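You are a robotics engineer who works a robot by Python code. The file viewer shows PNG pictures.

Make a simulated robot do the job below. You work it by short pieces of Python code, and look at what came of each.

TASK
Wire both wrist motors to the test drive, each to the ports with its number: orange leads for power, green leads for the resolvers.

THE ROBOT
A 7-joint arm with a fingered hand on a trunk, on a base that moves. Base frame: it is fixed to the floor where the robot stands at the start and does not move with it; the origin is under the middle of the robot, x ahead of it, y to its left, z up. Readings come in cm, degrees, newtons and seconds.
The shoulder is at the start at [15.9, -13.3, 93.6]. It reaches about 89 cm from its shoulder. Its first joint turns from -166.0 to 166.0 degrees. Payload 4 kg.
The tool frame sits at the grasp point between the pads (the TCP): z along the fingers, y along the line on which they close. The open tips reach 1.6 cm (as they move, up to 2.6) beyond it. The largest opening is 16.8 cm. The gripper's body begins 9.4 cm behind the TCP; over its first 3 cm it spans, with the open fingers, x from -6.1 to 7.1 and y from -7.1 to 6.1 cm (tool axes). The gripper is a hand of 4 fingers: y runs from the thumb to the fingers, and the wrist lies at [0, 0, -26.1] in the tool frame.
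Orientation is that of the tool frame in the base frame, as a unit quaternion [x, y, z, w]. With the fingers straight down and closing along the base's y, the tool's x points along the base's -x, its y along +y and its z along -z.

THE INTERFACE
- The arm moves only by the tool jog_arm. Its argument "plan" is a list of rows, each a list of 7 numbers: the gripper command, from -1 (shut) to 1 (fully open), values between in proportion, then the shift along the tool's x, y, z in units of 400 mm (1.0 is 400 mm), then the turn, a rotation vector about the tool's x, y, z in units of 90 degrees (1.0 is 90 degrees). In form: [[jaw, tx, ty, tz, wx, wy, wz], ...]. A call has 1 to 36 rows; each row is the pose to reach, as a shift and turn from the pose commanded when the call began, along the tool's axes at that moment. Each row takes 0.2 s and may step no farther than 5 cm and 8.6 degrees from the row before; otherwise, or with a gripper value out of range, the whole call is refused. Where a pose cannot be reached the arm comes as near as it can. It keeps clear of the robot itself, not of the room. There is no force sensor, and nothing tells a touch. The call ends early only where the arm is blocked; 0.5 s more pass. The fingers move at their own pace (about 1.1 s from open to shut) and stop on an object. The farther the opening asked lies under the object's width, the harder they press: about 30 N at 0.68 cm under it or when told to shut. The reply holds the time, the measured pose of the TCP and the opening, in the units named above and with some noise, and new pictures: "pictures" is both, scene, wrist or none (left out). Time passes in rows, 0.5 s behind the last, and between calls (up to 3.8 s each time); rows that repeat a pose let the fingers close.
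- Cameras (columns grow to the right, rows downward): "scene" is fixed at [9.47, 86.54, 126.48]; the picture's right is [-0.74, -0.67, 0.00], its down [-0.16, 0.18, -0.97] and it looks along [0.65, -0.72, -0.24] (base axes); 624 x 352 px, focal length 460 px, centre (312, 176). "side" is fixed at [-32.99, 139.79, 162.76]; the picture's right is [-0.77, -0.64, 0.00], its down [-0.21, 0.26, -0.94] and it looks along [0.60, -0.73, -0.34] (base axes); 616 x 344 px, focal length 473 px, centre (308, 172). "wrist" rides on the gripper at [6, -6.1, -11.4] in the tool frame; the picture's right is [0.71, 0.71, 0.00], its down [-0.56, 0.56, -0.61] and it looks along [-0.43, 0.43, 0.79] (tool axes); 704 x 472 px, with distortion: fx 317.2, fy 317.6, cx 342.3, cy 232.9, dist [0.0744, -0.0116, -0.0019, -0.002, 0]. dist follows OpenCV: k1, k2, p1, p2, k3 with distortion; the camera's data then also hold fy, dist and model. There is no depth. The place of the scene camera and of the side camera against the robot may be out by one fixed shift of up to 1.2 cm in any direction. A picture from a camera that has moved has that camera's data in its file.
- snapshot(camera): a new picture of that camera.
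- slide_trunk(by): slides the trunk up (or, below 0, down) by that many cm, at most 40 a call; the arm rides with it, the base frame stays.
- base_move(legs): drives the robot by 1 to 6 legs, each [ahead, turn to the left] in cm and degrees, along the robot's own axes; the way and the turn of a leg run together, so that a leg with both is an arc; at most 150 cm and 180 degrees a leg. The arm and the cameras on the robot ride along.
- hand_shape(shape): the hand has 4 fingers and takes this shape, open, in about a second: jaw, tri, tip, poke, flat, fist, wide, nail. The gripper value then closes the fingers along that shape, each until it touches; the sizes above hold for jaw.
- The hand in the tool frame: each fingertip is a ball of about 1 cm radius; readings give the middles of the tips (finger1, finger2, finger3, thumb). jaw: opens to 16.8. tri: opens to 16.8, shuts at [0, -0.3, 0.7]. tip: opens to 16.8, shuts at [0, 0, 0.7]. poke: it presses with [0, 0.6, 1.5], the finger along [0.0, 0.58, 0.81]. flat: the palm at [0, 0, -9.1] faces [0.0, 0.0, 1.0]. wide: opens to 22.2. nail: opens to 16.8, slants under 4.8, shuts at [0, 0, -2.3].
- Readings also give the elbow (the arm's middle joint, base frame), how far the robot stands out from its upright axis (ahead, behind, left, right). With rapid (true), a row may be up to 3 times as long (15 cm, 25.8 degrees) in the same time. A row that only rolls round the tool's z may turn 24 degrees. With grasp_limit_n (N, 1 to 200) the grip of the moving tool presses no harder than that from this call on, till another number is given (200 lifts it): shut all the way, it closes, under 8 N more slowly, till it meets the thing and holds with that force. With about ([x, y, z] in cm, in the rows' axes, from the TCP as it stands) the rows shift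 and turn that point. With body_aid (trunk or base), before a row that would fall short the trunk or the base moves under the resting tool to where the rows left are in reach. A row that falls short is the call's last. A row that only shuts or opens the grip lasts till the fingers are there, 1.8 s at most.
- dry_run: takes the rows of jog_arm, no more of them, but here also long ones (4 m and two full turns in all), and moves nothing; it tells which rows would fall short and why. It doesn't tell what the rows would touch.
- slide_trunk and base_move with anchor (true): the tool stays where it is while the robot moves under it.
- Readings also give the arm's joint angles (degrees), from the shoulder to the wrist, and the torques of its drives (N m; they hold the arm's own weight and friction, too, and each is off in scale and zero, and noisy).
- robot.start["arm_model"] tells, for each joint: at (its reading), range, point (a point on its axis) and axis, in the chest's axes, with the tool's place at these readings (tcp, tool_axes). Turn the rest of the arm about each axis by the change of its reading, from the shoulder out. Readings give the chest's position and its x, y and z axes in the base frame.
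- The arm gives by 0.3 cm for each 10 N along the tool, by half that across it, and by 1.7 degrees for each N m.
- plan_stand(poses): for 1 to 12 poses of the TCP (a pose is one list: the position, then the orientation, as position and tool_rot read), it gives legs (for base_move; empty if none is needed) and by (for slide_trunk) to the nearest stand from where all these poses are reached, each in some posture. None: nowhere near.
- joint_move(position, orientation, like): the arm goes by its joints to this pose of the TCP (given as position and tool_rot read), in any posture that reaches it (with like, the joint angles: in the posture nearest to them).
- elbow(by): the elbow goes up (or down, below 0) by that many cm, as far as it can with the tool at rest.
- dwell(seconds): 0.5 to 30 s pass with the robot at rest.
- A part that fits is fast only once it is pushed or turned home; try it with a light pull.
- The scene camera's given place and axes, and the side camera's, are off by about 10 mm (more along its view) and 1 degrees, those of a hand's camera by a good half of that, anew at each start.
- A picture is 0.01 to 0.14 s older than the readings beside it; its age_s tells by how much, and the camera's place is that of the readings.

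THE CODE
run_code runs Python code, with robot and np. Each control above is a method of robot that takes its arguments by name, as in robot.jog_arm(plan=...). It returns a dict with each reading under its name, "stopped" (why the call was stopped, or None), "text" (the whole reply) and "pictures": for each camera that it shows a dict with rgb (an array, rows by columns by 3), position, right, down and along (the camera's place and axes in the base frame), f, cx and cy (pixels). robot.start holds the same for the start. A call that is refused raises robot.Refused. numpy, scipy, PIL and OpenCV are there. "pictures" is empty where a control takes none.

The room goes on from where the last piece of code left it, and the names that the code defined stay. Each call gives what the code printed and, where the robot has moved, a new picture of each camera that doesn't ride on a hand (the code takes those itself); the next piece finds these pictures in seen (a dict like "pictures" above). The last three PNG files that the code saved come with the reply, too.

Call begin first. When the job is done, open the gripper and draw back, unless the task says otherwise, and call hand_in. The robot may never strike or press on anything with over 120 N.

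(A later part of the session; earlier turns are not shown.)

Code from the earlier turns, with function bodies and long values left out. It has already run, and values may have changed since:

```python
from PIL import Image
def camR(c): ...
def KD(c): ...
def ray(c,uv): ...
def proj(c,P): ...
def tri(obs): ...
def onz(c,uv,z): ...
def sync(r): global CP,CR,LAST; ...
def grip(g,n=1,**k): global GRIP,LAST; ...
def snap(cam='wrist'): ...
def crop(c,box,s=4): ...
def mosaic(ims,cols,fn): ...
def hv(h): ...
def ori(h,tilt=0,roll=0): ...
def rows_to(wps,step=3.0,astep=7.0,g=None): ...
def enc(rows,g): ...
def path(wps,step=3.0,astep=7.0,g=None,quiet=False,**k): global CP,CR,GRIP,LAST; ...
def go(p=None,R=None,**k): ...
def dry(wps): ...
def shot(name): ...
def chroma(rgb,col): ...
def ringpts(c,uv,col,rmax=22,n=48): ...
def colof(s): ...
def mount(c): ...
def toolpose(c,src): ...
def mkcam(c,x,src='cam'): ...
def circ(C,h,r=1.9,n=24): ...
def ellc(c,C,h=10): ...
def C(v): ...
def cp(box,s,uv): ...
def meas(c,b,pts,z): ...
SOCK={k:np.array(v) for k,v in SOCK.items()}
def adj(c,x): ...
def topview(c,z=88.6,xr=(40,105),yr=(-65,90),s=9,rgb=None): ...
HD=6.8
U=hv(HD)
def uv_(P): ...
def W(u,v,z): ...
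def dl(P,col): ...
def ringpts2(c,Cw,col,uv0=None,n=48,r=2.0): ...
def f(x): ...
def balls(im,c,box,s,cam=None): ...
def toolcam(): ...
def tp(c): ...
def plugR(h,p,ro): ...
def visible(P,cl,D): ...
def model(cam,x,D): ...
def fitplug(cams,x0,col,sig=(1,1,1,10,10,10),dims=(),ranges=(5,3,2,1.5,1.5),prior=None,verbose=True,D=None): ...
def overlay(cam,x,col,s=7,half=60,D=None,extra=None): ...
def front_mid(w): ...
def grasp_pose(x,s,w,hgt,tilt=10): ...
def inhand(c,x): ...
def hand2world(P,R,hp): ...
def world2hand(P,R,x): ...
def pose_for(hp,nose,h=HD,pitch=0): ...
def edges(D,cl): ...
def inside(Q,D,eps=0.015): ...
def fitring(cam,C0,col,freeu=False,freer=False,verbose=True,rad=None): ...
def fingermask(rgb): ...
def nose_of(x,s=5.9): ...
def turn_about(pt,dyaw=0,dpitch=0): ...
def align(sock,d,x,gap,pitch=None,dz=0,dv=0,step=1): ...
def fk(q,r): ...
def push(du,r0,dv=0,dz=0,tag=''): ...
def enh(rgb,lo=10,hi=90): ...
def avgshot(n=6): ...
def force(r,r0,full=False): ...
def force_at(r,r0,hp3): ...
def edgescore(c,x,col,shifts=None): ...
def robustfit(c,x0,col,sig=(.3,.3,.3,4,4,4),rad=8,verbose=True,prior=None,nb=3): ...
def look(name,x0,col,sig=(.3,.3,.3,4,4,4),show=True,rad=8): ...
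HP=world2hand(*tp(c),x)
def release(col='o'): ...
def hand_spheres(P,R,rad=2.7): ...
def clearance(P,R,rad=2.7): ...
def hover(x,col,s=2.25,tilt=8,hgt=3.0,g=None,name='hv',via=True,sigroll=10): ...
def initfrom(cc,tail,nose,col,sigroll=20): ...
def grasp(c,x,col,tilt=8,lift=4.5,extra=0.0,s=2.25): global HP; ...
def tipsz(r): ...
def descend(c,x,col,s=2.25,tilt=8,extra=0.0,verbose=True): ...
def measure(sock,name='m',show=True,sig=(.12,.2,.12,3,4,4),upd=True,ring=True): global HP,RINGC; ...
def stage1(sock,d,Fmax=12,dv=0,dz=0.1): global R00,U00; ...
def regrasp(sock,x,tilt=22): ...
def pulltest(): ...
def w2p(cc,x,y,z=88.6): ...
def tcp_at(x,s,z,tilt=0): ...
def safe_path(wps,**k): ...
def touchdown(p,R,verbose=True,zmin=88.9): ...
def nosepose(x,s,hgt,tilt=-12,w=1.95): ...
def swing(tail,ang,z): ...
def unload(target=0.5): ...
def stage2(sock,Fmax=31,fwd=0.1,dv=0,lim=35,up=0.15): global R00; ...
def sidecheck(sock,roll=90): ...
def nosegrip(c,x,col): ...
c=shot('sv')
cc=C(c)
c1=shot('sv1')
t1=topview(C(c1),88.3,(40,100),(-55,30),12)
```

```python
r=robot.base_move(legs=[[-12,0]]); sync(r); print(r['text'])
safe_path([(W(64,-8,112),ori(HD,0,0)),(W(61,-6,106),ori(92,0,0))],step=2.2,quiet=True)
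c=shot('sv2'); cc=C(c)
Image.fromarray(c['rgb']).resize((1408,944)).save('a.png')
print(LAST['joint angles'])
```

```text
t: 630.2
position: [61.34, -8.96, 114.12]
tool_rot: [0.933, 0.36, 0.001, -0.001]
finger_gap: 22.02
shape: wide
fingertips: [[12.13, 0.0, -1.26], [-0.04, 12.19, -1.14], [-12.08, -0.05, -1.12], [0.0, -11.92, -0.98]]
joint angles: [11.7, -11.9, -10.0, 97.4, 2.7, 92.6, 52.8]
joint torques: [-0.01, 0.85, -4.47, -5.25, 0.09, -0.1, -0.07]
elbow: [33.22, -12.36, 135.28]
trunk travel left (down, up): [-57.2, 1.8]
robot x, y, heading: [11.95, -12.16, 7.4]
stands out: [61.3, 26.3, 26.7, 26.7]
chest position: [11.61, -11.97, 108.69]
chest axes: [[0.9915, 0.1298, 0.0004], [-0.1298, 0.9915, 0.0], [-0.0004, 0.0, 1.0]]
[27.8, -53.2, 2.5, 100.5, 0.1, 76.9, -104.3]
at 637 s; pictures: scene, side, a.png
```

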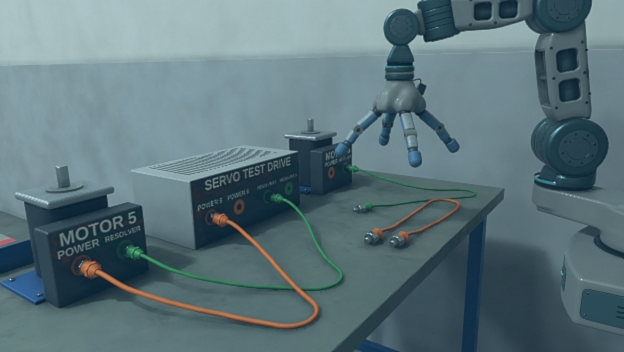

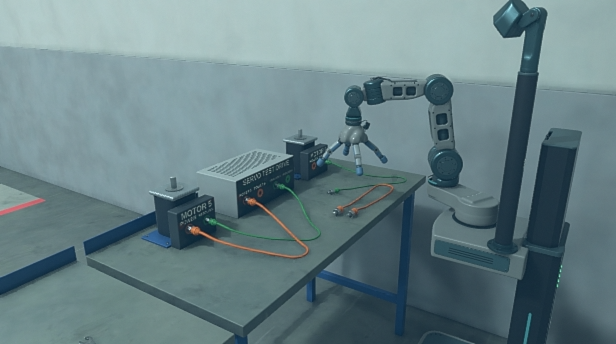

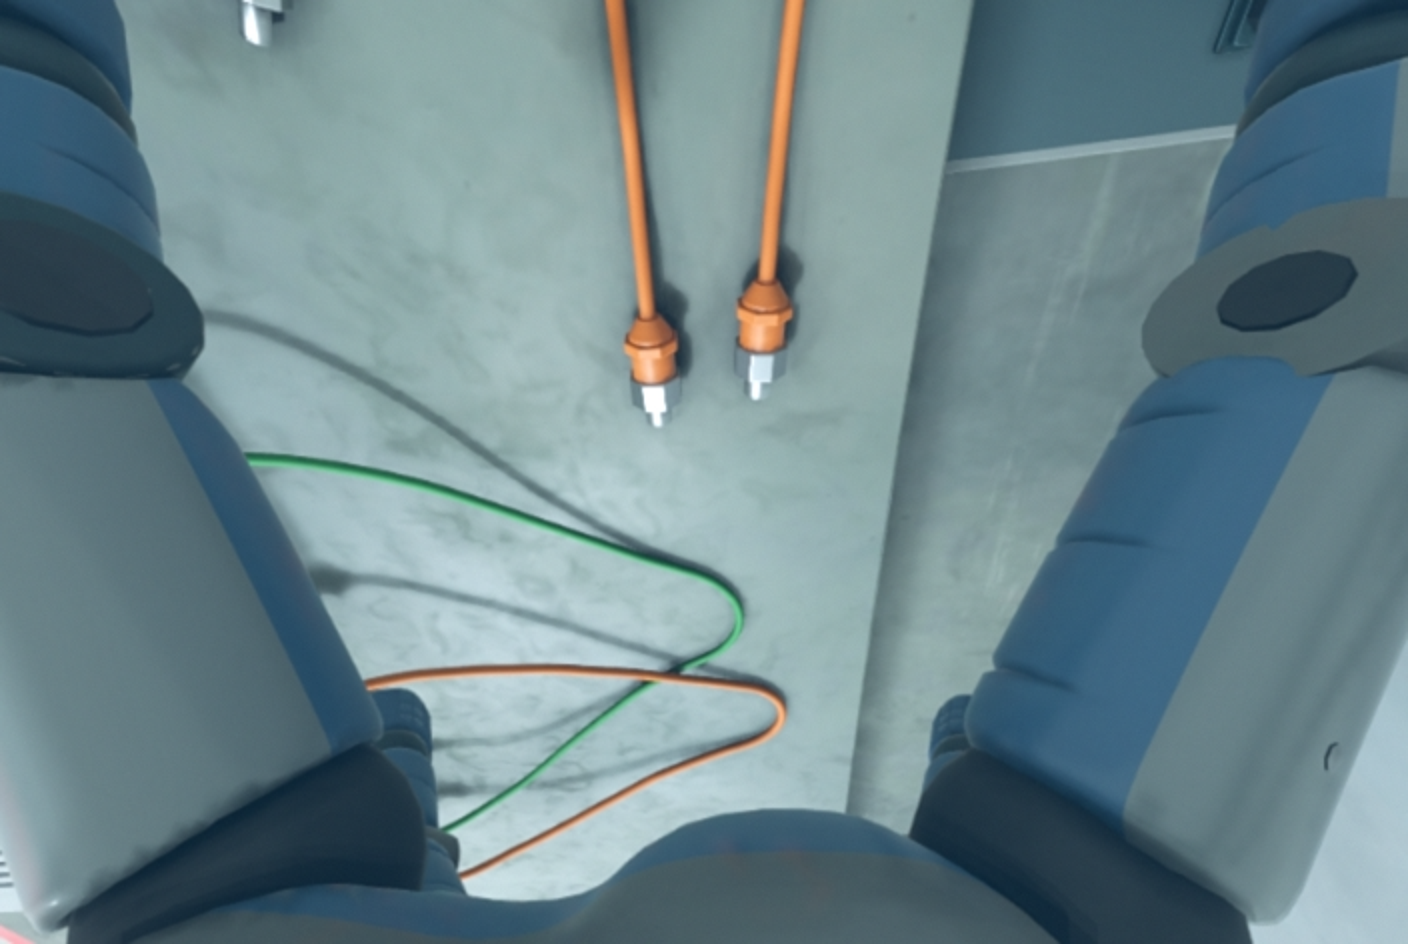

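```python
xo1=initfrom(cc,(647/2,320/2),(657/2,425/2),'o')
xo2=initfrom(cc,(766/2,283/2),(756/2,398/2),'o')
print(np.linalg.norm(xo1[:2]-xo2[:2]))
r=robot.hand_shape(shape='jaw'); GRIP=1.0
c,x=hover(xo1,'o',tilt=9)
Image.fromarray(c['rgb']).resize((1408,944)).save('b.png')
```

```text
init [62.94 -0.11 89.08] [95.51 -0.04  1.46] score 3.24
init [57.51 -1.43 89.13] [91.39 -0.01  1.74] score 3.50
5.585625590115609
clear 23.32
fit [62.43  7.36 89.09 95.46  0.01  1.53] score 4.02
plug in hand (fwd,left,up) [ 1.58 -0.12 -3.45] yaw -0.2 pitch -8.8
tips in plug frame [[-2.04, 2.53, 2.08], [2.65, 2.54, 2.79], [2.7, -2.24, 2.96], [-2.03, -2.27, 2.11]]
[62.86 -0.08 89.09] [32.4, -54.6, 17.9, 109.9, -12.4, 48.1, -101.5]
at 643 s; pictures: scene, side, a.png, b.png
```

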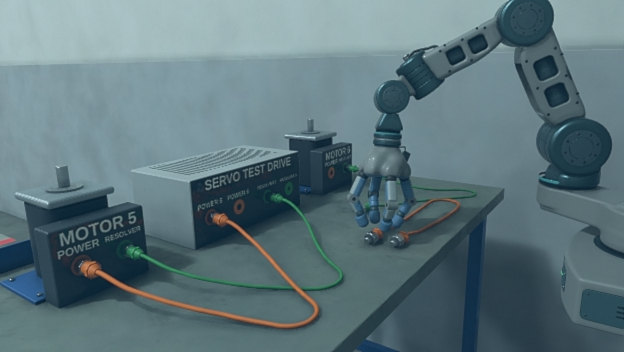

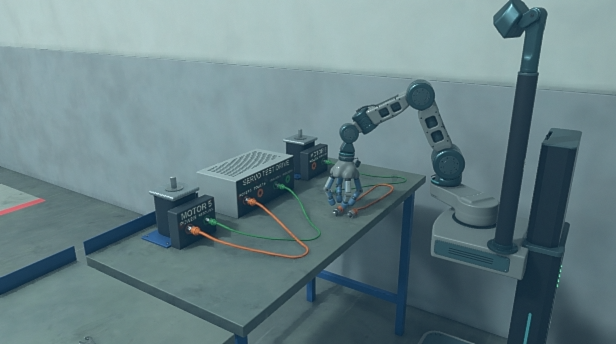

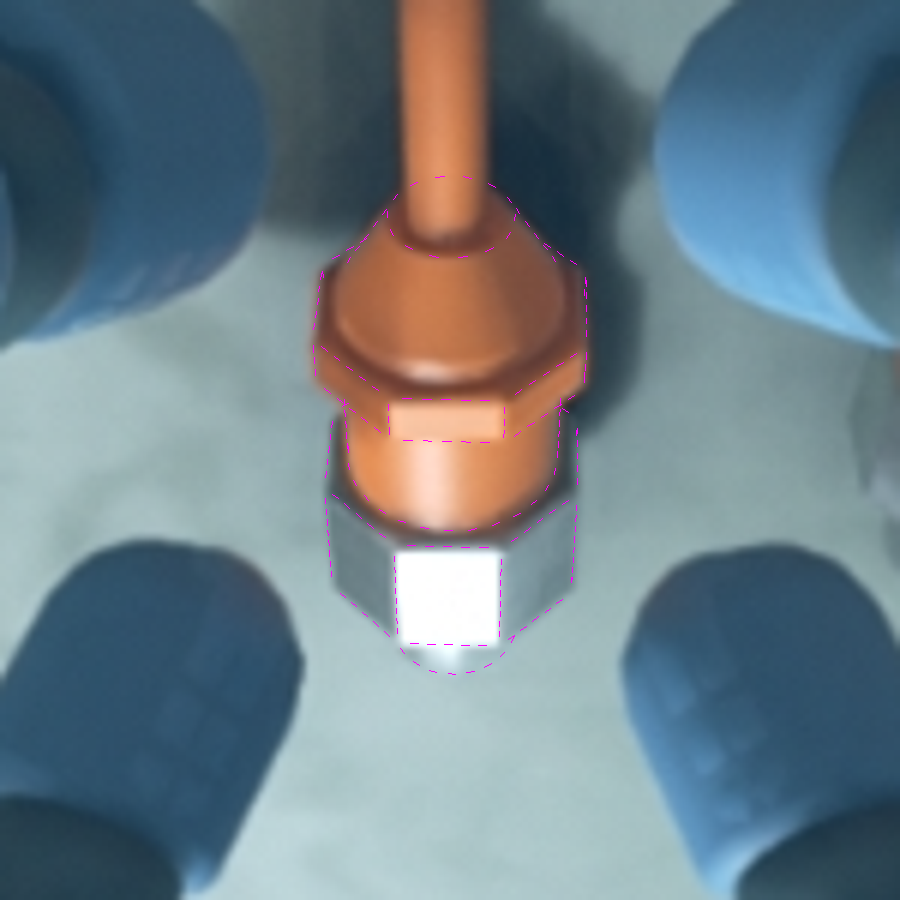

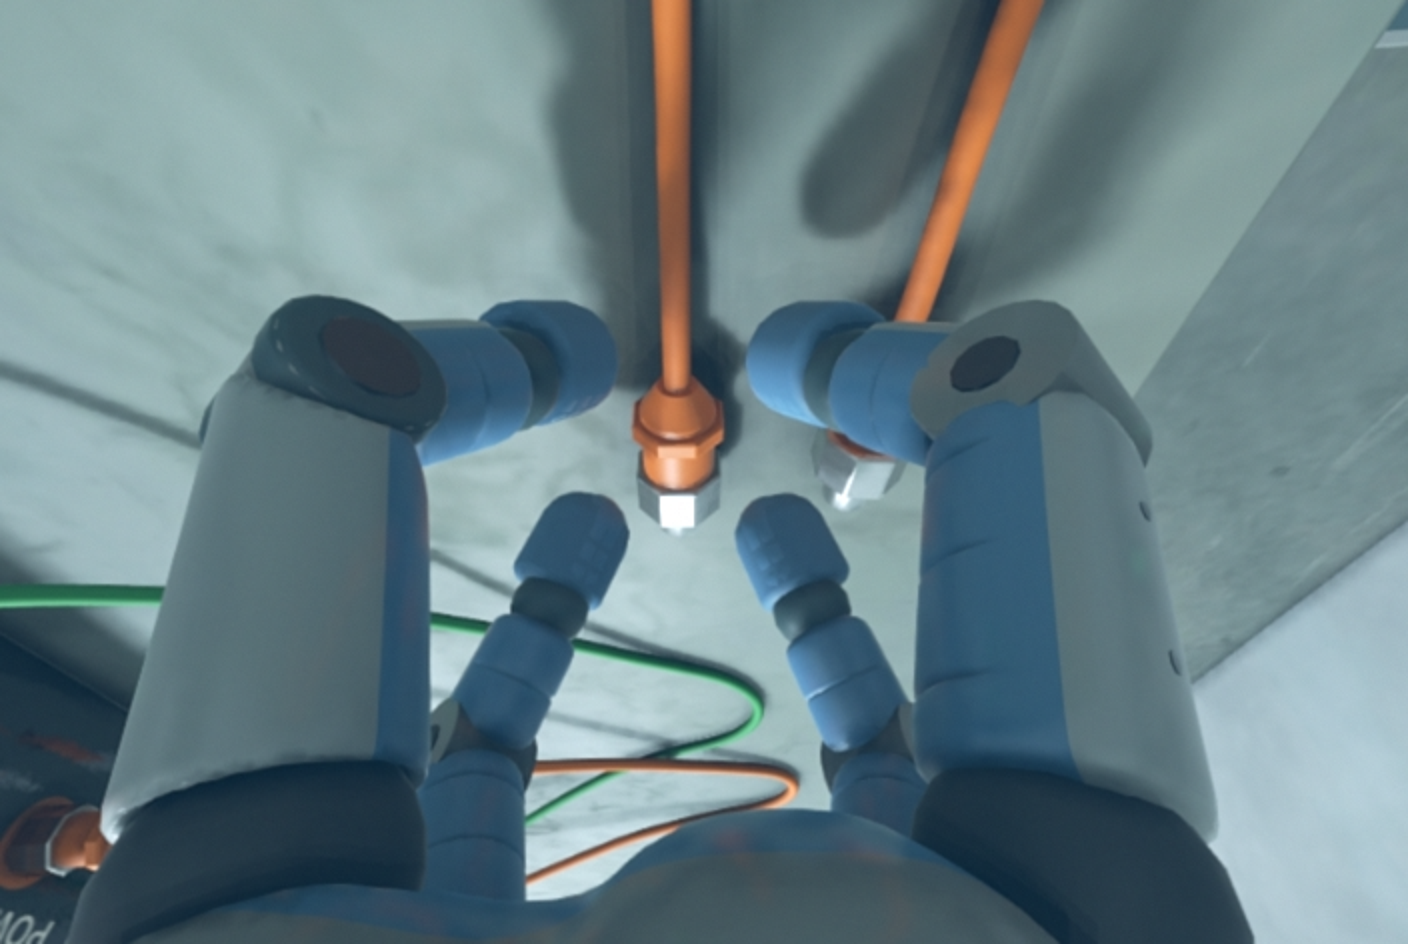

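```python
c,x=grasp(c,x,'o',tilt=9,s=2.25)
```

```text
F [-0.03  0.   -0.05] tips z [89.66 90.38 90.42 89.56]
F [ 0.07  0.12 -0.61] tips z [89.64 90.36 90.4  89.54]
F [ 0.09  0.11 -0.54] tips z [89.4  90.12 90.16 89.3 ]
F [ 0.02  0.03 -0.33] tips z [89.36 90.08 90.12 89.26]
F [ 0.03  0.09 -0.36] tips z [89.3  90.02 90.06 89.2 ]
F [-0.5  -0.47 -0.6 ] tips z [89.13 89.86 89.91 89.1 ]
F [ 0.09  0.33 -3.07] tips z [89.12 89.83 89.87 89.17]
fit [62.53  7.25 89.23 95.78 -0.17  1.3 ] score 4.22
plug in hand (fwd,left,up) [ 1.85 -0.04 -1.25] yaw 0.1 pitch -8.8
tips in plug frame [[-1.97, 2.41, -0.14], [2.73, 2.41, 0.58], [2.75, -2.38, 0.73], [-2.03, -2.39, -0.01]]
1.47 [[1.37, -0.01, 0.72], [0.0, 2.28, 0.58], [-2.27, 0.0, 0.61], [0.07, -1.32, 0.68]]
fit [62.46  7.23 93.53 95.12  2.15  2.12] score 2.46
plug in hand (fwd,left,up) [ 1.93  0.02 -1.19] yaw -0.4 pitch -6.6
tips in plug frame [[-0.65, 0.93, 0.1], [1.9, 1.61, 0.51], [1.92, -1.6, 0.59], [-0.65, -0.99, 0.22]]
before [ 1.85 -0.04 -1.25  0.09 -8.82  1.2 ] after [ 1.93  0.02 -1.19 -0.39 -6.58  1.9 ]
at 653 s; pictures: scene, side, a.png
```

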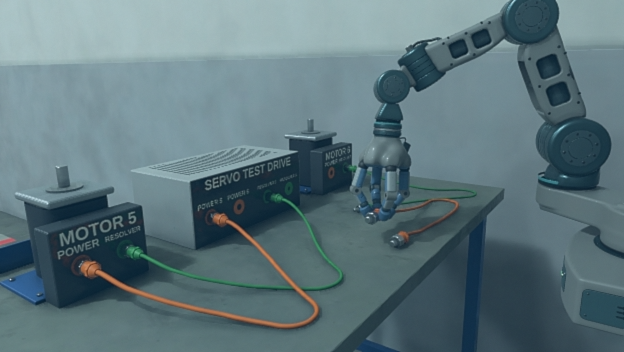

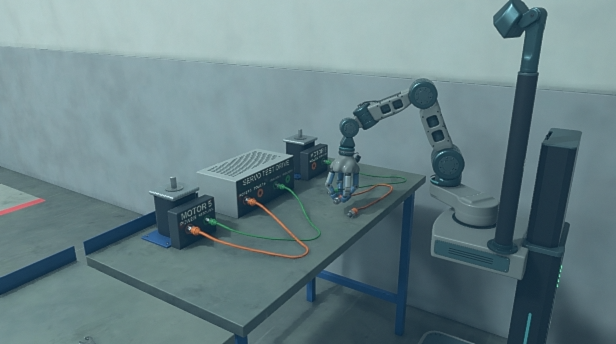

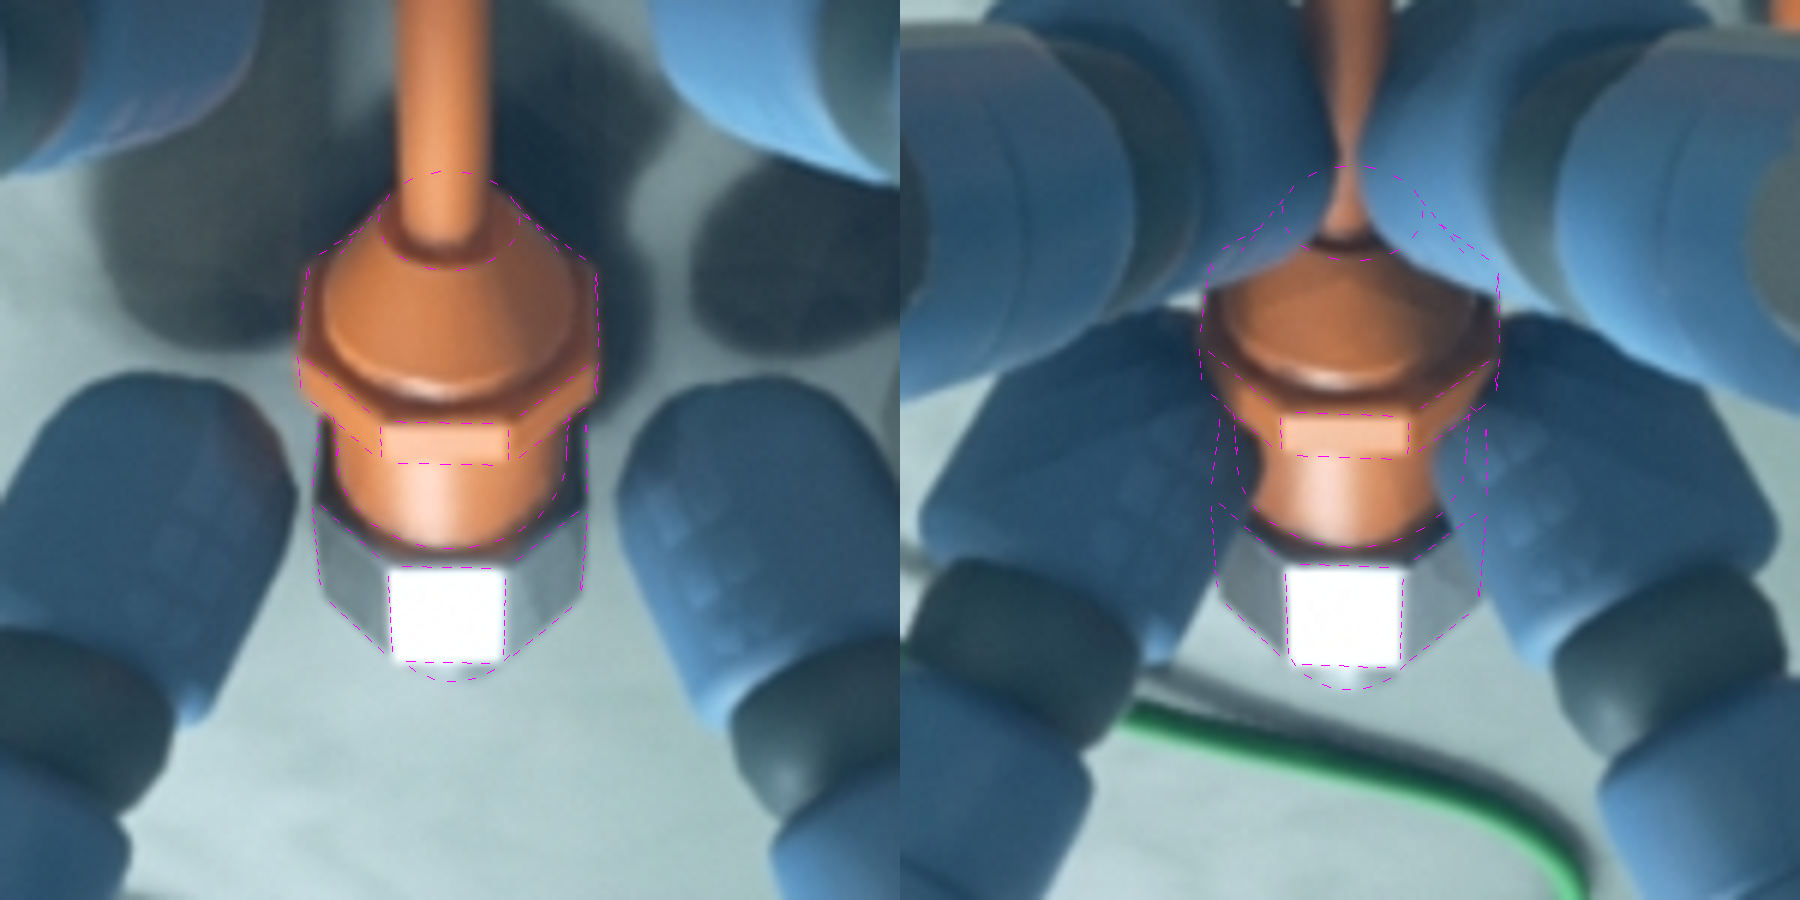

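```python
wps=[(W(65,-2.0,98),ori(88,9)),(W(72,-6,101),ori(68,9)),(W(78,-12,101.5),ori(48,9))]
print([clearance(p,R,2.7) for p,R in wps])
safe_path(wps,step=1.5,astep=4,quiet=True)
r=robot.base_move(legs=[[11,0]],anchor=True); sync(r); print(r['text'])
crop(snap('scene'),(300,130,520,270),6).save('a.png')
```

```text
[np.float64(21.08), np.float64(13.6), np.float64(7.85)]
t: 658.9
position: [78.75, -2.74, 101.48]
tool_rot: [-0.026, 0.997, 0.057, 0.051]
finger_gap: 1.47
shape: jaw
fingertips: [[1.38, -0.02, 0.68], [0.0, 2.28, 0.58], [-2.27, 0.0, 0.61], [0.02, -1.38, 0.66]]
joint angles: [32.4, -41.4, 6.8, 104.9, -9.5, 60.6, -67.8]
joint torques: [-0.34, 0.96, -7.13, -5.79, -0.12, -0.35, -0.05]
elbow: [49.69, -14.64, 134.44]
trunk travel left (down, up): [-57.2, 1.8]
robot x, y, heading: [22.43, -10.36, 7.4]
stands out: [63.8, 25.5, 26.7, 26.7]
chest position: [22.48, -10.57, 108.91]
chest axes: [[0.9915, 0.13, 0.0], [-0.13, 0.9915, -0.0002], [-0.0001, 0.0002, 1.0]]
at 659 s; pictures: scene, side, a.png
```

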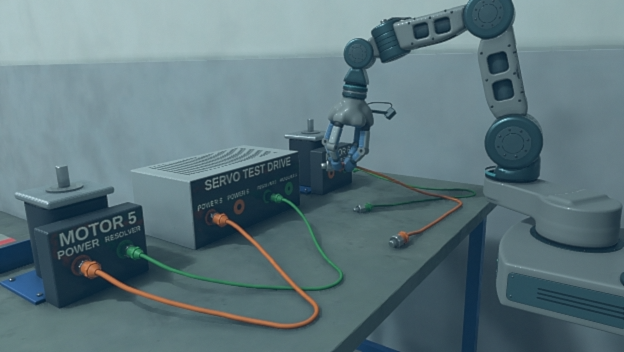

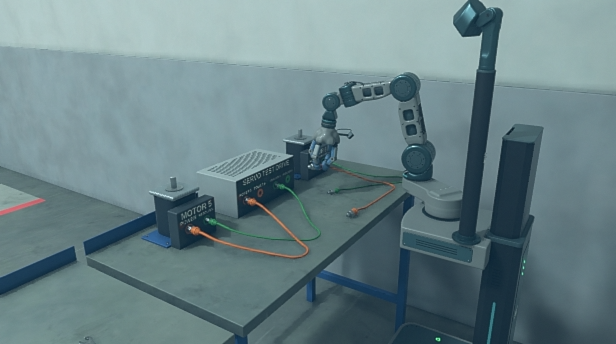

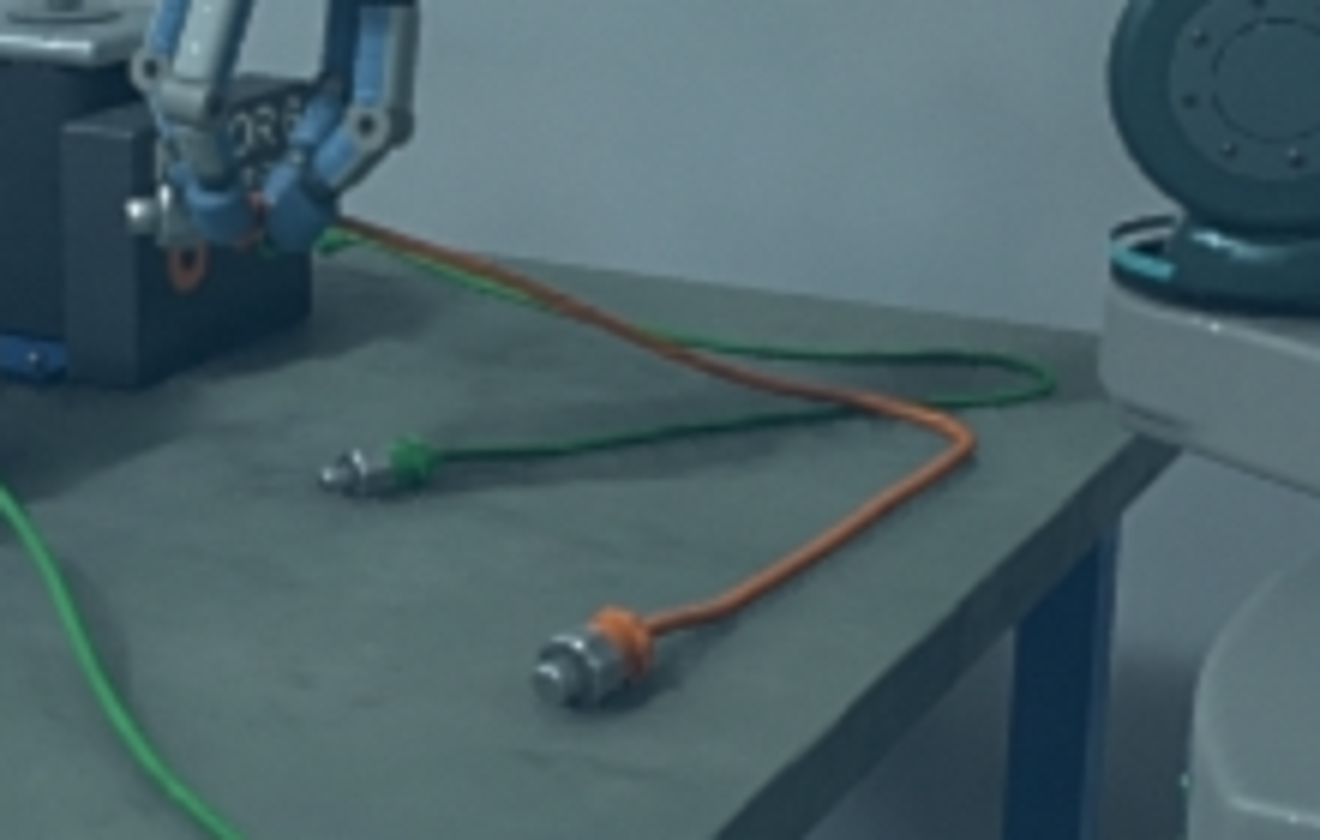

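```python
p,R=pose_for(HP,SOCK['m6p']-U*2.8,pitch=2)
print(uv_(p))
wps=[(W(82,-20,100.5),ori(26,9)),(p+W(-0.5,0.5,3.5),R),(p,R)]
print([clearance(p_,R_,2.7) for p_,R_ in wps])
safe_path(wps,step=1.5,astep=4,quiet=True)
d,x,c=measure('m6p'); print(LAST['joint angles'])
crop(snap('scene'),(300,130,520,270),6).save('b.png')
```

```text
[ 83.52 -27.94  94.64]
[np.float64(4.91), np.float64(4.22), np.float64(3.69)]
ring dv,dz,du,dr [ 0.03 -0.01  0.   -0.  ] n 58 rms 0.005
nose-ring u,v,z [-2.74  0.07  0.23] yaw 0.7 pitch 4.2 | hp [ 1.9   0.01 -1.14  0.28 -4.6   0.36] tool-cmd [0.11 0.06 0.03]
[36.4, -27.6, 21.4, 99.3, -1.8, 50.7, -52.0]
at 663 s; pictures: scene, side, a.png, b.png
```

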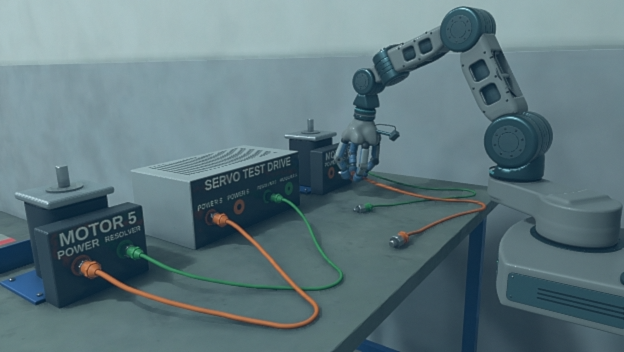

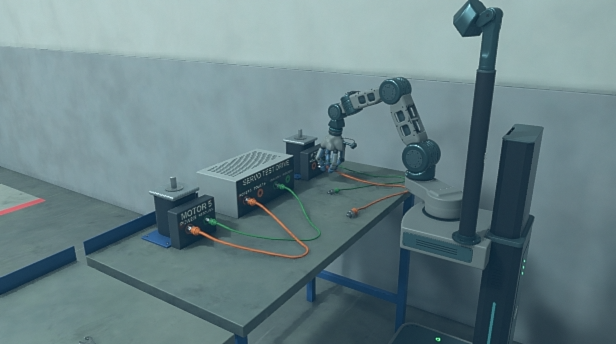

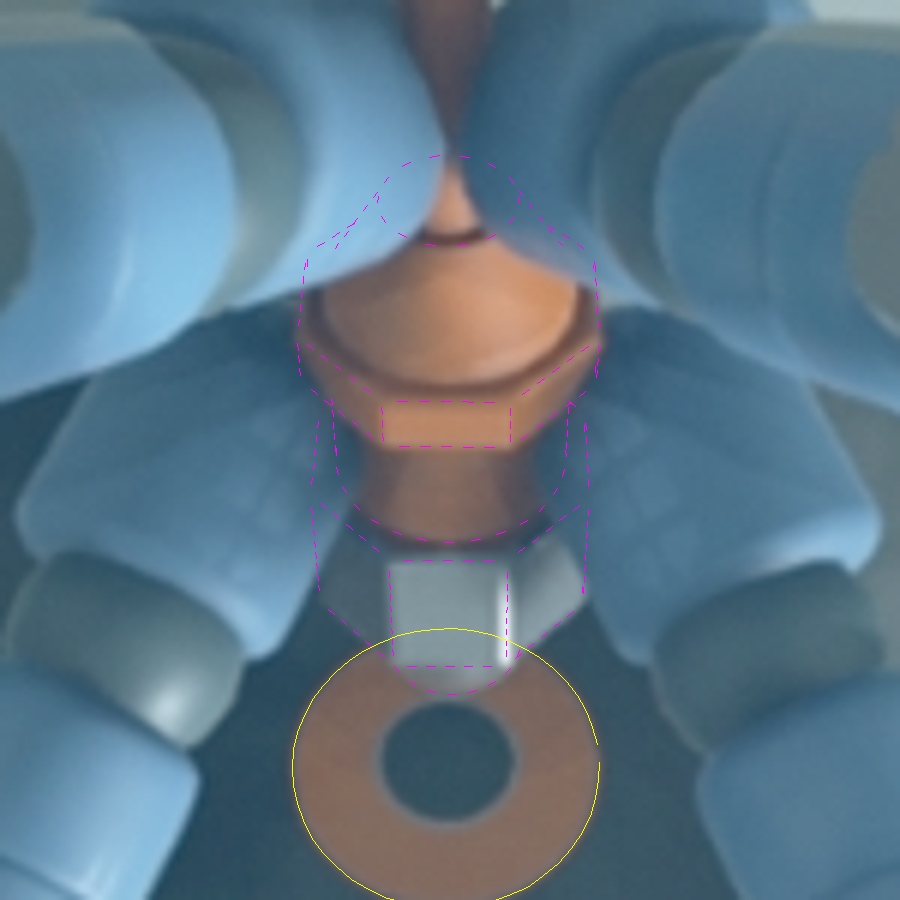

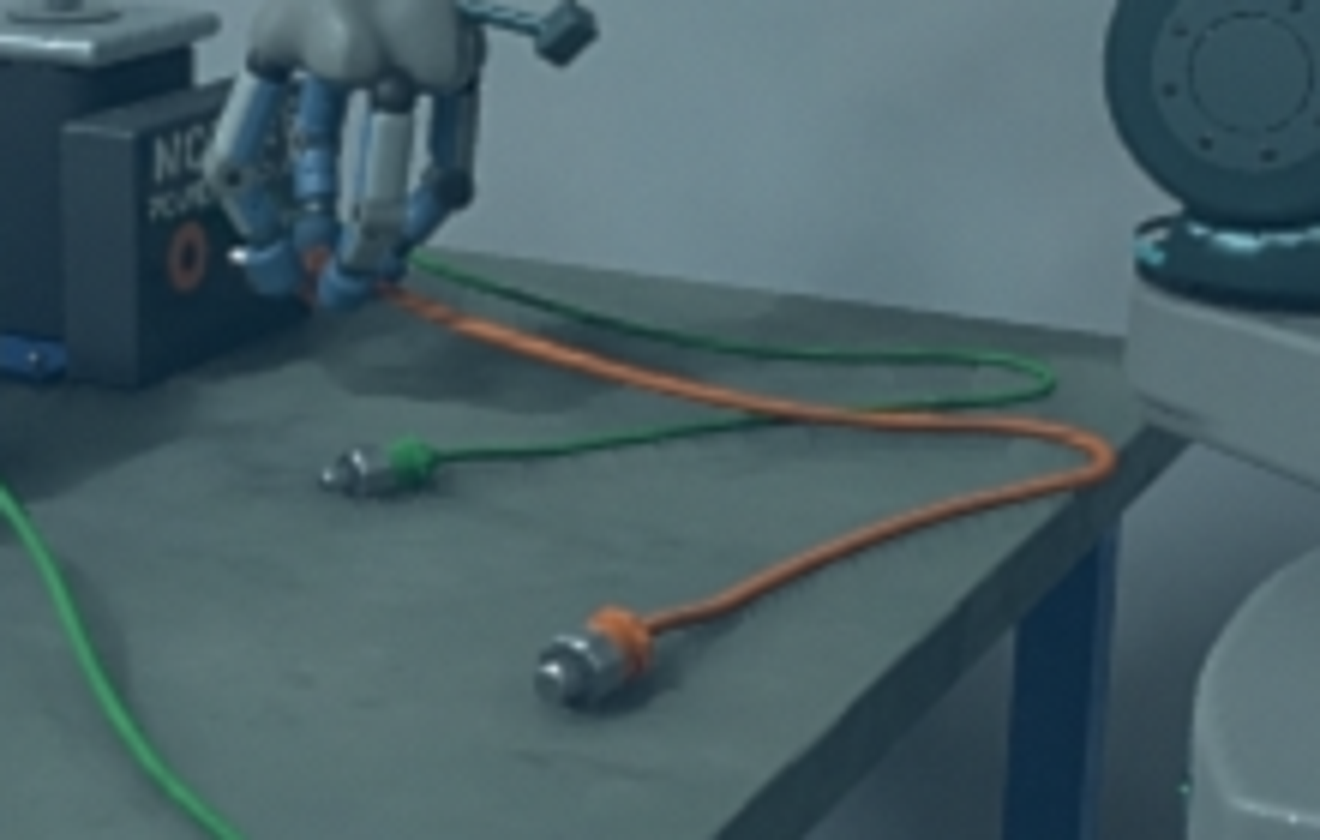

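```python
align('m6p',d,x,1.2,pitch=3.5,dz=0.08); d,x,c=measure('m6p')
```

```text
ring dv,dz,du,dr [ 0.13 -0.2  -0.    0.  ] n 34 rms 0.008
nose-ring u,v,z [-1.25  0.05  0.15] yaw 0.0 pitch 3.5 | hp [ 1.85  0.01 -1.11  0.36 -4.3   0.06] tool-cmd [ 0.11  0.21 -0.1 ]
at 664 s; pictures: scene, side, a.png
```

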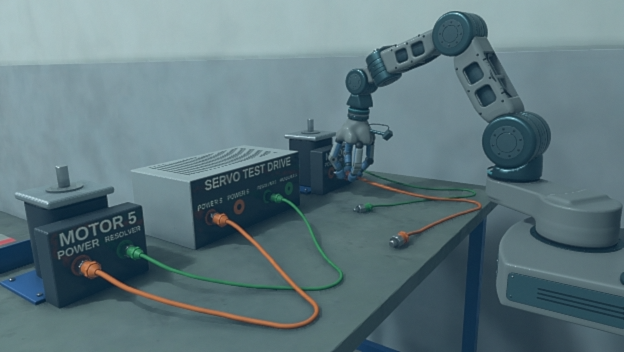

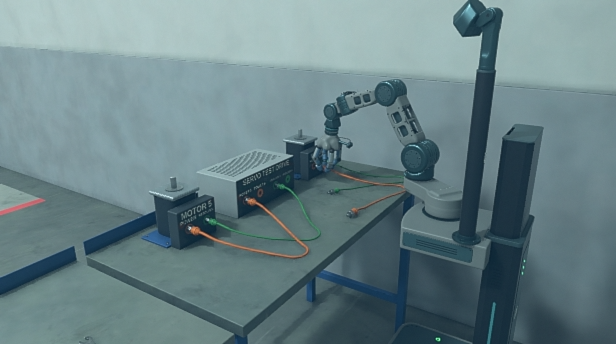

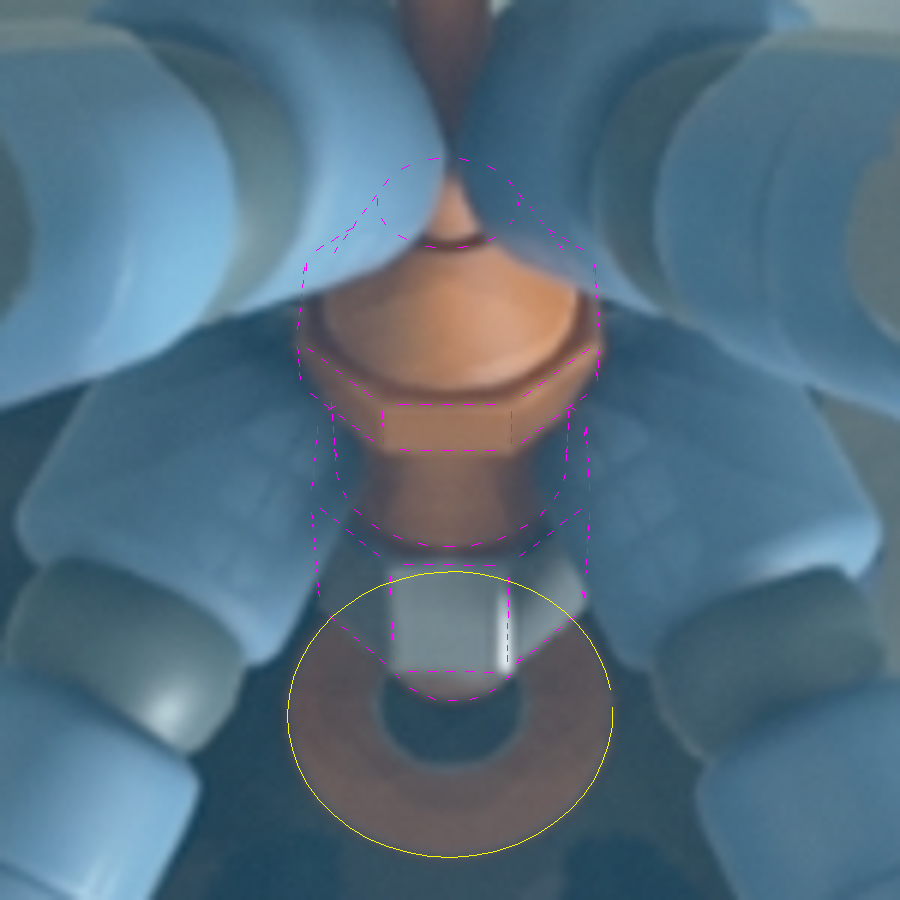

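```python
r=stage1('m6p',d,Fmax=11,dz=0.12)
d,x,c=measure('m6p',ring=False,upd=False)
```

```text
cmd u 86.01 lag [ 0.12 -0.01 -0.03] F [0.19 0.22 0.08] tips [1.43 2.28 2.27 1.36]
 cmd u 86.18 lag [ 0.06 -0.1  -0.  ] F [-0.46  0.07  0.22] tips [1.43 2.28 2.27 1.36]
      depth -0.19
 cmd u 86.35 lag [ 0.08 -0.   -0.07] F [ 1.1  -0.94 -0.21] tips [1.43 2.28 2.27 1.36]
      depth -0.01
 cmd u 86.52 lag [ 0.08 -0.12  0.11] F [ 2.87 -1.25 -0.73] tips [1.43 2.28 2.27 1.36]
      depth 0.17
 cmd u 86.69 lag [ 0.03 -0.04  0.09] F [ 4.75 -0.96 -1.25] tips [1.43 2.28 2.27 1.36]
      depth 0.29
 cmd u 86.86 lag [-0.18 -0.04  0.04] F [ 6.85 -1.29 -1.62] tips [1.43 2.28 2.27 1.36]
      depth 0.25
 cmd u 87.03 lag [-0.18  0.07  0.02] F [ 6.66 -1.18 -1.1 ] tips [1.43 2.28 2.27 1.36]
      depth 0.41
 cmd u 87.20 lag [-0.15  0.05  0.07] F [10.31 -1.37 -2.55] tips [1.43 2.28 2.27 1.36]
      depth 0.61
 cmd u 87.37 lag [-0.3   0.03  0.05] F [12.93 -2.03 -3.36] tips [1.43 2.28 2.27 1.36]
      depth 0.64
nose-ring u,v,z [0.62 0.11 0.05] yaw 0.3 pitch 4.2 | hp [ 1.84  0.   -1.1   0.56 -3.35  0.26] tool-cmd [-0.31  0.18 -0.02]
at 669 s; pictures: scene, side, a.png
```

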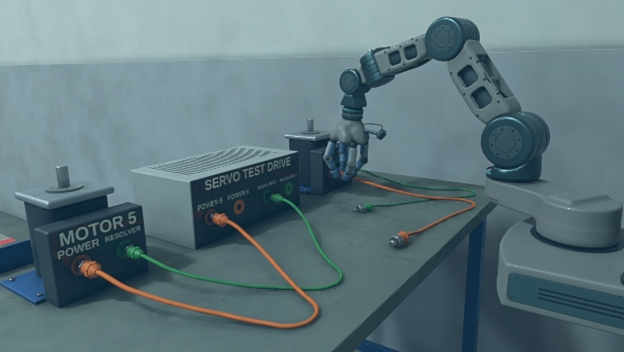

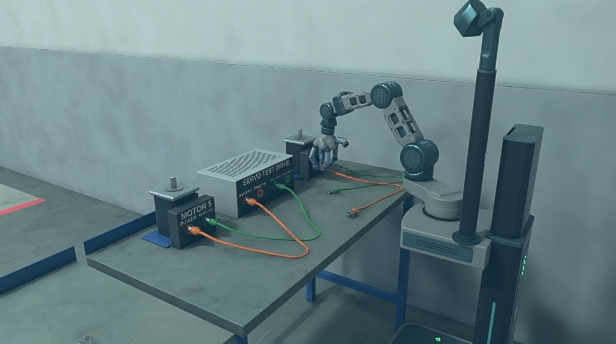

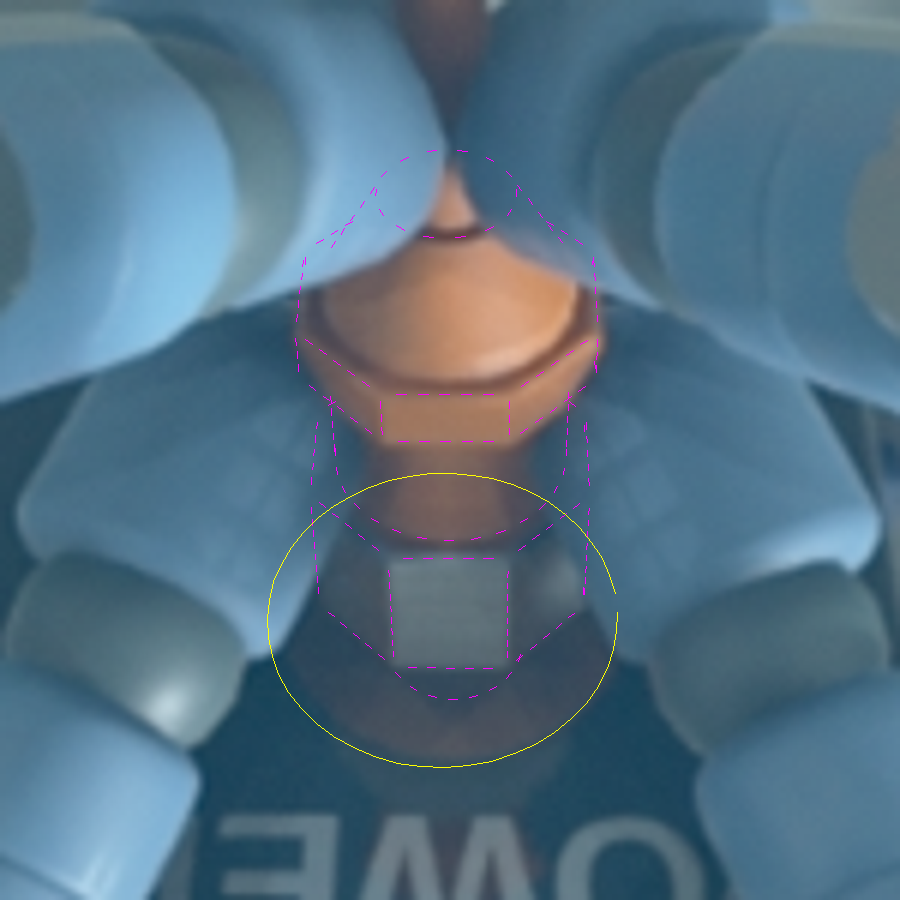

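```python
c,x=regrasp('m6p',x)
print(world2hand(*tp(c),x))
```

```text
cmd u 86.91 lag [0.16 0.05 0.09] F [ 2.48 -0.76 -0.68] tips [1.43 2.29 2.27 1.36]
 cmd u 86.83 lag [0.22 0.04 0.08] F [-2.58 -0.82  0.74] tips [1.43 2.29 2.27 1.36]
 cmd u 86.95 lag [0.11 0.04 0.07] F [-1.24 -0.95  0.23] tips [1.43 2.29 2.27 1.36]
fit [ 91.41 -17.06  93.87   6.8    3.39   0.05] score 3.07
plug in hand (fwd,left,up) [ 1.96  0.08 -1.12] yaw 0.3 pitch -4.6
tips in plug frame [[-2.13, 2.43, 0.04], [2.73, 2.39, 0.41], [2.75, -2.61, 0.49], [-2.18, -2.57, 0.11]]
after release [0.34 0.15 0.2 ]
clear 1.45 1.08
fit [ 91.38 -17.11  93.83   6.92   2.78   0.03] score 3.12
plug in hand (fwd,left,up) [ 2.33 -0.03 -1.71] yaw 0.1 pitch -19.0
tips in plug frame [[-2.56, 2.53, -0.6], [2.23, 2.58, 1.04], [2.08, -2.5, 1.01], [-2.6, -2.48, -0.58]]
[0.31 0.11 0.13]
fit [ 91.6  -17.07  93.86   7.51   3.35  -0.76] score 3.13
plug in hand (fwd,left,up) [ 2.04 -0.   -0.97] yaw 0.6 pitch -18.4
tips in plug frame [[-2.03, 2.55, -1.13], [2.77, 2.54, 0.47], [2.58, -2.54, 0.37], [-2.12, -2.46, -1.17]]
[0.52 0.16 0.19]
[  2.04  -0.    -0.97   0.64 -18.4   -0.51]
at 676 s; pictures: scene, side, a.png
```

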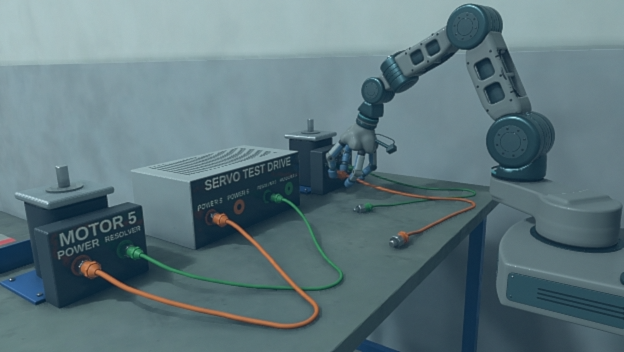

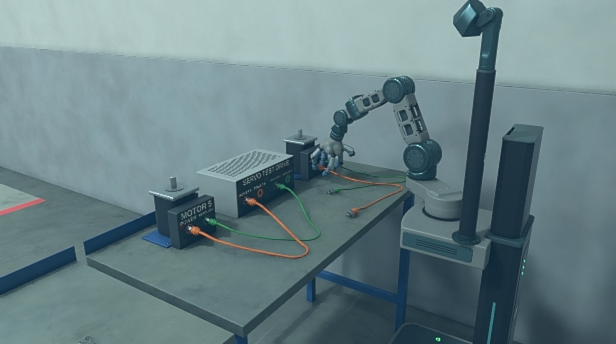

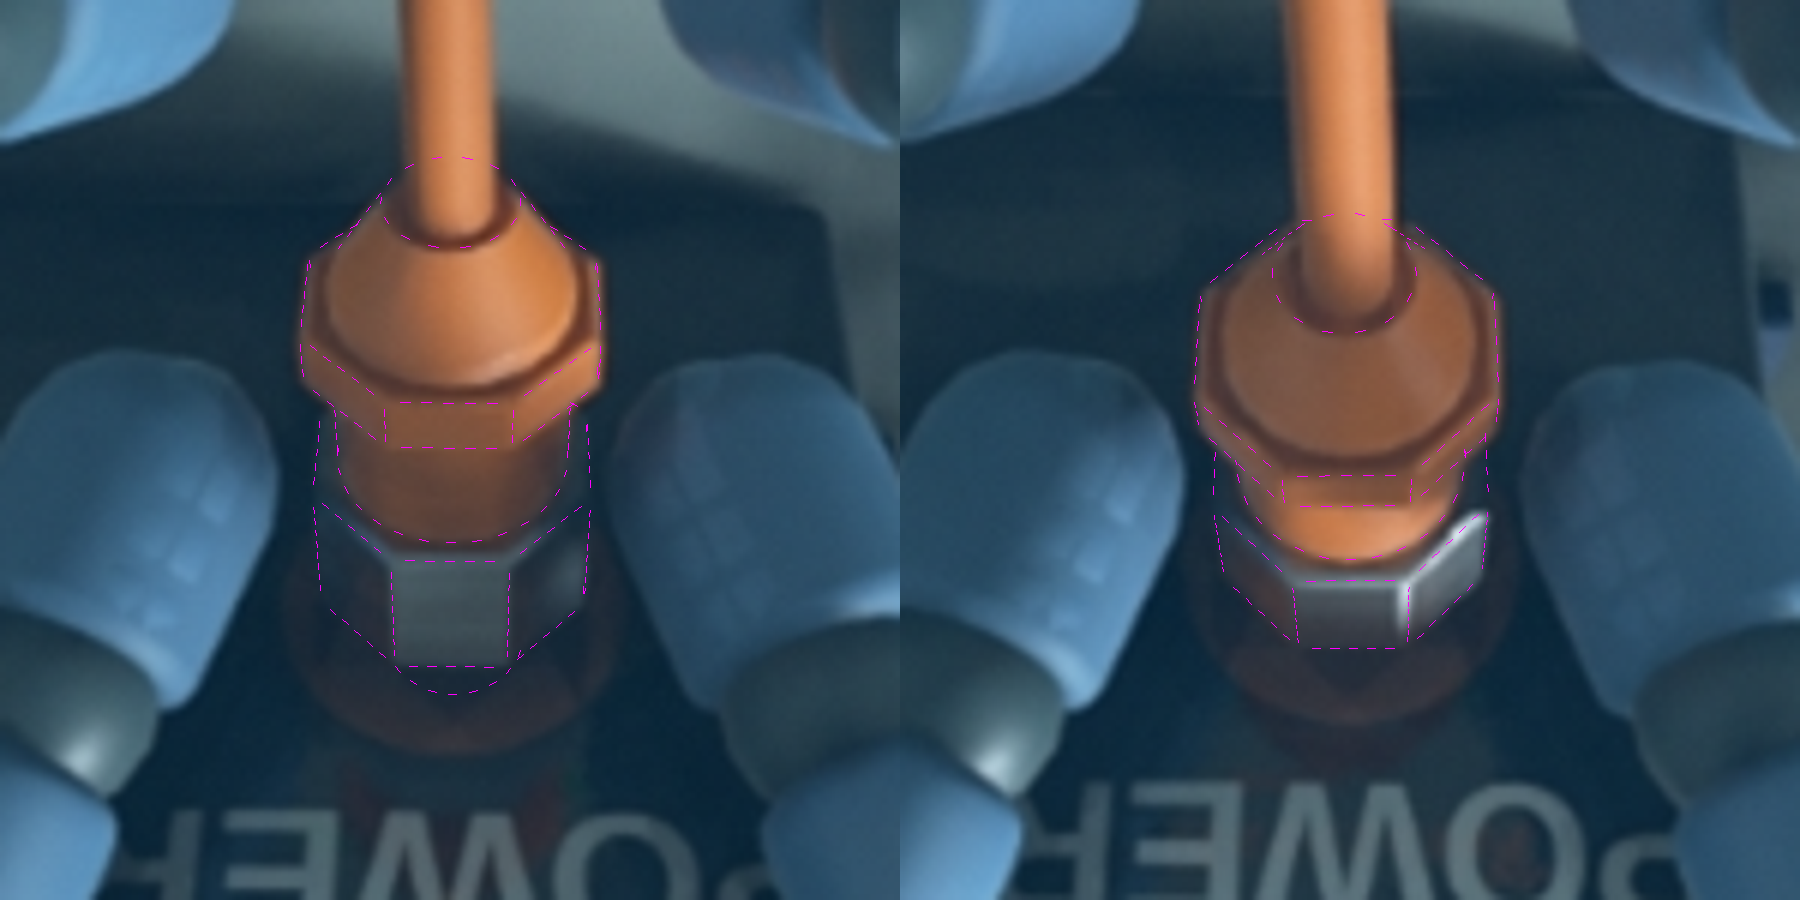

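```python
r=stage2('m6p',fwd=0.1,dv=0.0,up=0.1,Fmax=29)
```

```text
3.17 [[2.61, -0.01, 0.63], [-0.04, 2.69, 0.72], [-2.69, 0.02, 0.68], [0.02, -2.52, 0.6]] [-2.15  0.34  0.23]
 cmd u 86.87 lag [ 0.12 -0.07 -0.05] F [ 2.49  0.21 -0.17] tips [2.61 2.59 2.48 2.52]
2.93 [[1.35, 0.03, 0.17], [-0.03, 2.25, 0.58], [-2.43, -0.02, 0.63], [0.03, -1.42, 0.17]] [-0.95  1.04 -0.93]
 cmd u 87.07 lag [-0.05 -0.03  0.05] F [ 0.54  1.19 -1.7 ] tips [1.35 2.25 2.43 1.42]
      moved 0.23
 cmd u 87.27 lag [-0.23 -0.06  0.09] F [10.24  0.27 -3.25] tips [1.35 2.25 2.43 1.42]
      moved 0.25
 cmd u 87.47 lag [-0.42 -0.03  0.06] F [13.65 -0.24 -4.39] tips [1.35 2.25 2.43 1.42]
      moved 0.27
 cmd u 87.67 lag [-0.47 -0.08  0.17] F [18.12 -0.8  -5.65] tips [1.35 2.25 2.43 1.42]
      moved 0.41
 cmd u 87.87 lag [-0.54 -0.08  0.1 ] F [21.76 -0.67 -5.88] tips [1.35 2.25 2.43 1.42]
      moved 0.54
 cmd u 88.07 lag [-0.49 -0.09  0.04] F [19.47 -0.08 -5.85] tips [1.35 2.25 2.43 1.42]
      moved 0.79
 cmd u 88.27 lag [-0.68 -0.08  0.09] F [22.84 -0.33 -6.23] tips [1.35 2.25 2.43 1.42]
      moved 0.80
 cmd u 88.47 lag [-0.87 -0.06  0.08] F [26.89 -0.8  -7.99] tips [1.35 2.25 2.43 1.42]
      moved 0.82
 cmd u 88.67 lag [-1.05 -0.06  0.08] F [ 33.79  -0.83 -10.09] tips [1.35 2.25 2.43 1.42]
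      moved 0.84
at 684 s; pictures: scene, side
```

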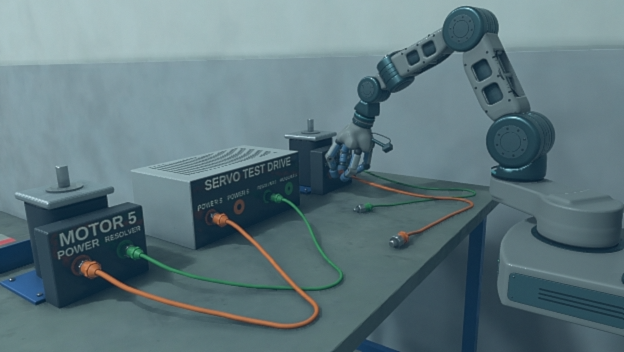

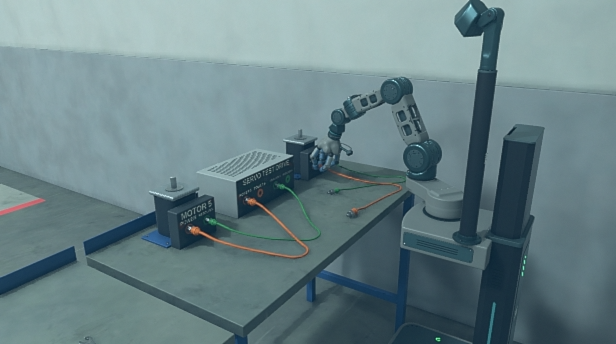

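```python
pulltest(); release('o'); sidecheck('m6p')
```

```text
cmd u 87.44 lag [ 0.13 -0.05  0.07] F [ 0.64  0.98 -1.11] tips [1.35 2.25 2.43 1.42]
 cmd u 87.24 lag [ 0.32 -0.06  0.06] F [-5.35  1.18  0.3 ] tips [1.35 2.25 2.43 1.42]
 cmd u 87.09 lag [ 0.45 -0.08  0.07] F [-12.13   1.57   3.03] tips [1.35 2.25 2.43 1.42]
pull moved -0.03
 cmd u 87.44 lag [ 0.1  -0.09  0.06] F [-2.5   0.75  0.32] tips [1.35 2.25 2.43 1.42]
clear 2.5
fit [ 92.23 -17.14  93.9    7.58   0.43   0.59] score 3.31
plug in hand (fwd,left,up) [ 2.34  3.24 -7.81] yaw 90.6 pitch -14.3
tips in plug frame [[1.18, 6.31, 7.02], [1.2, -1.37, 7.06], [-6.39, -1.39, 5.14], [-6.36, 6.52, 5.06]]
SEAT m6p [1.15 0.02 0.05] [7.58 0.43 0.59]
at 694 s; pictures: scene, side, a.png
```

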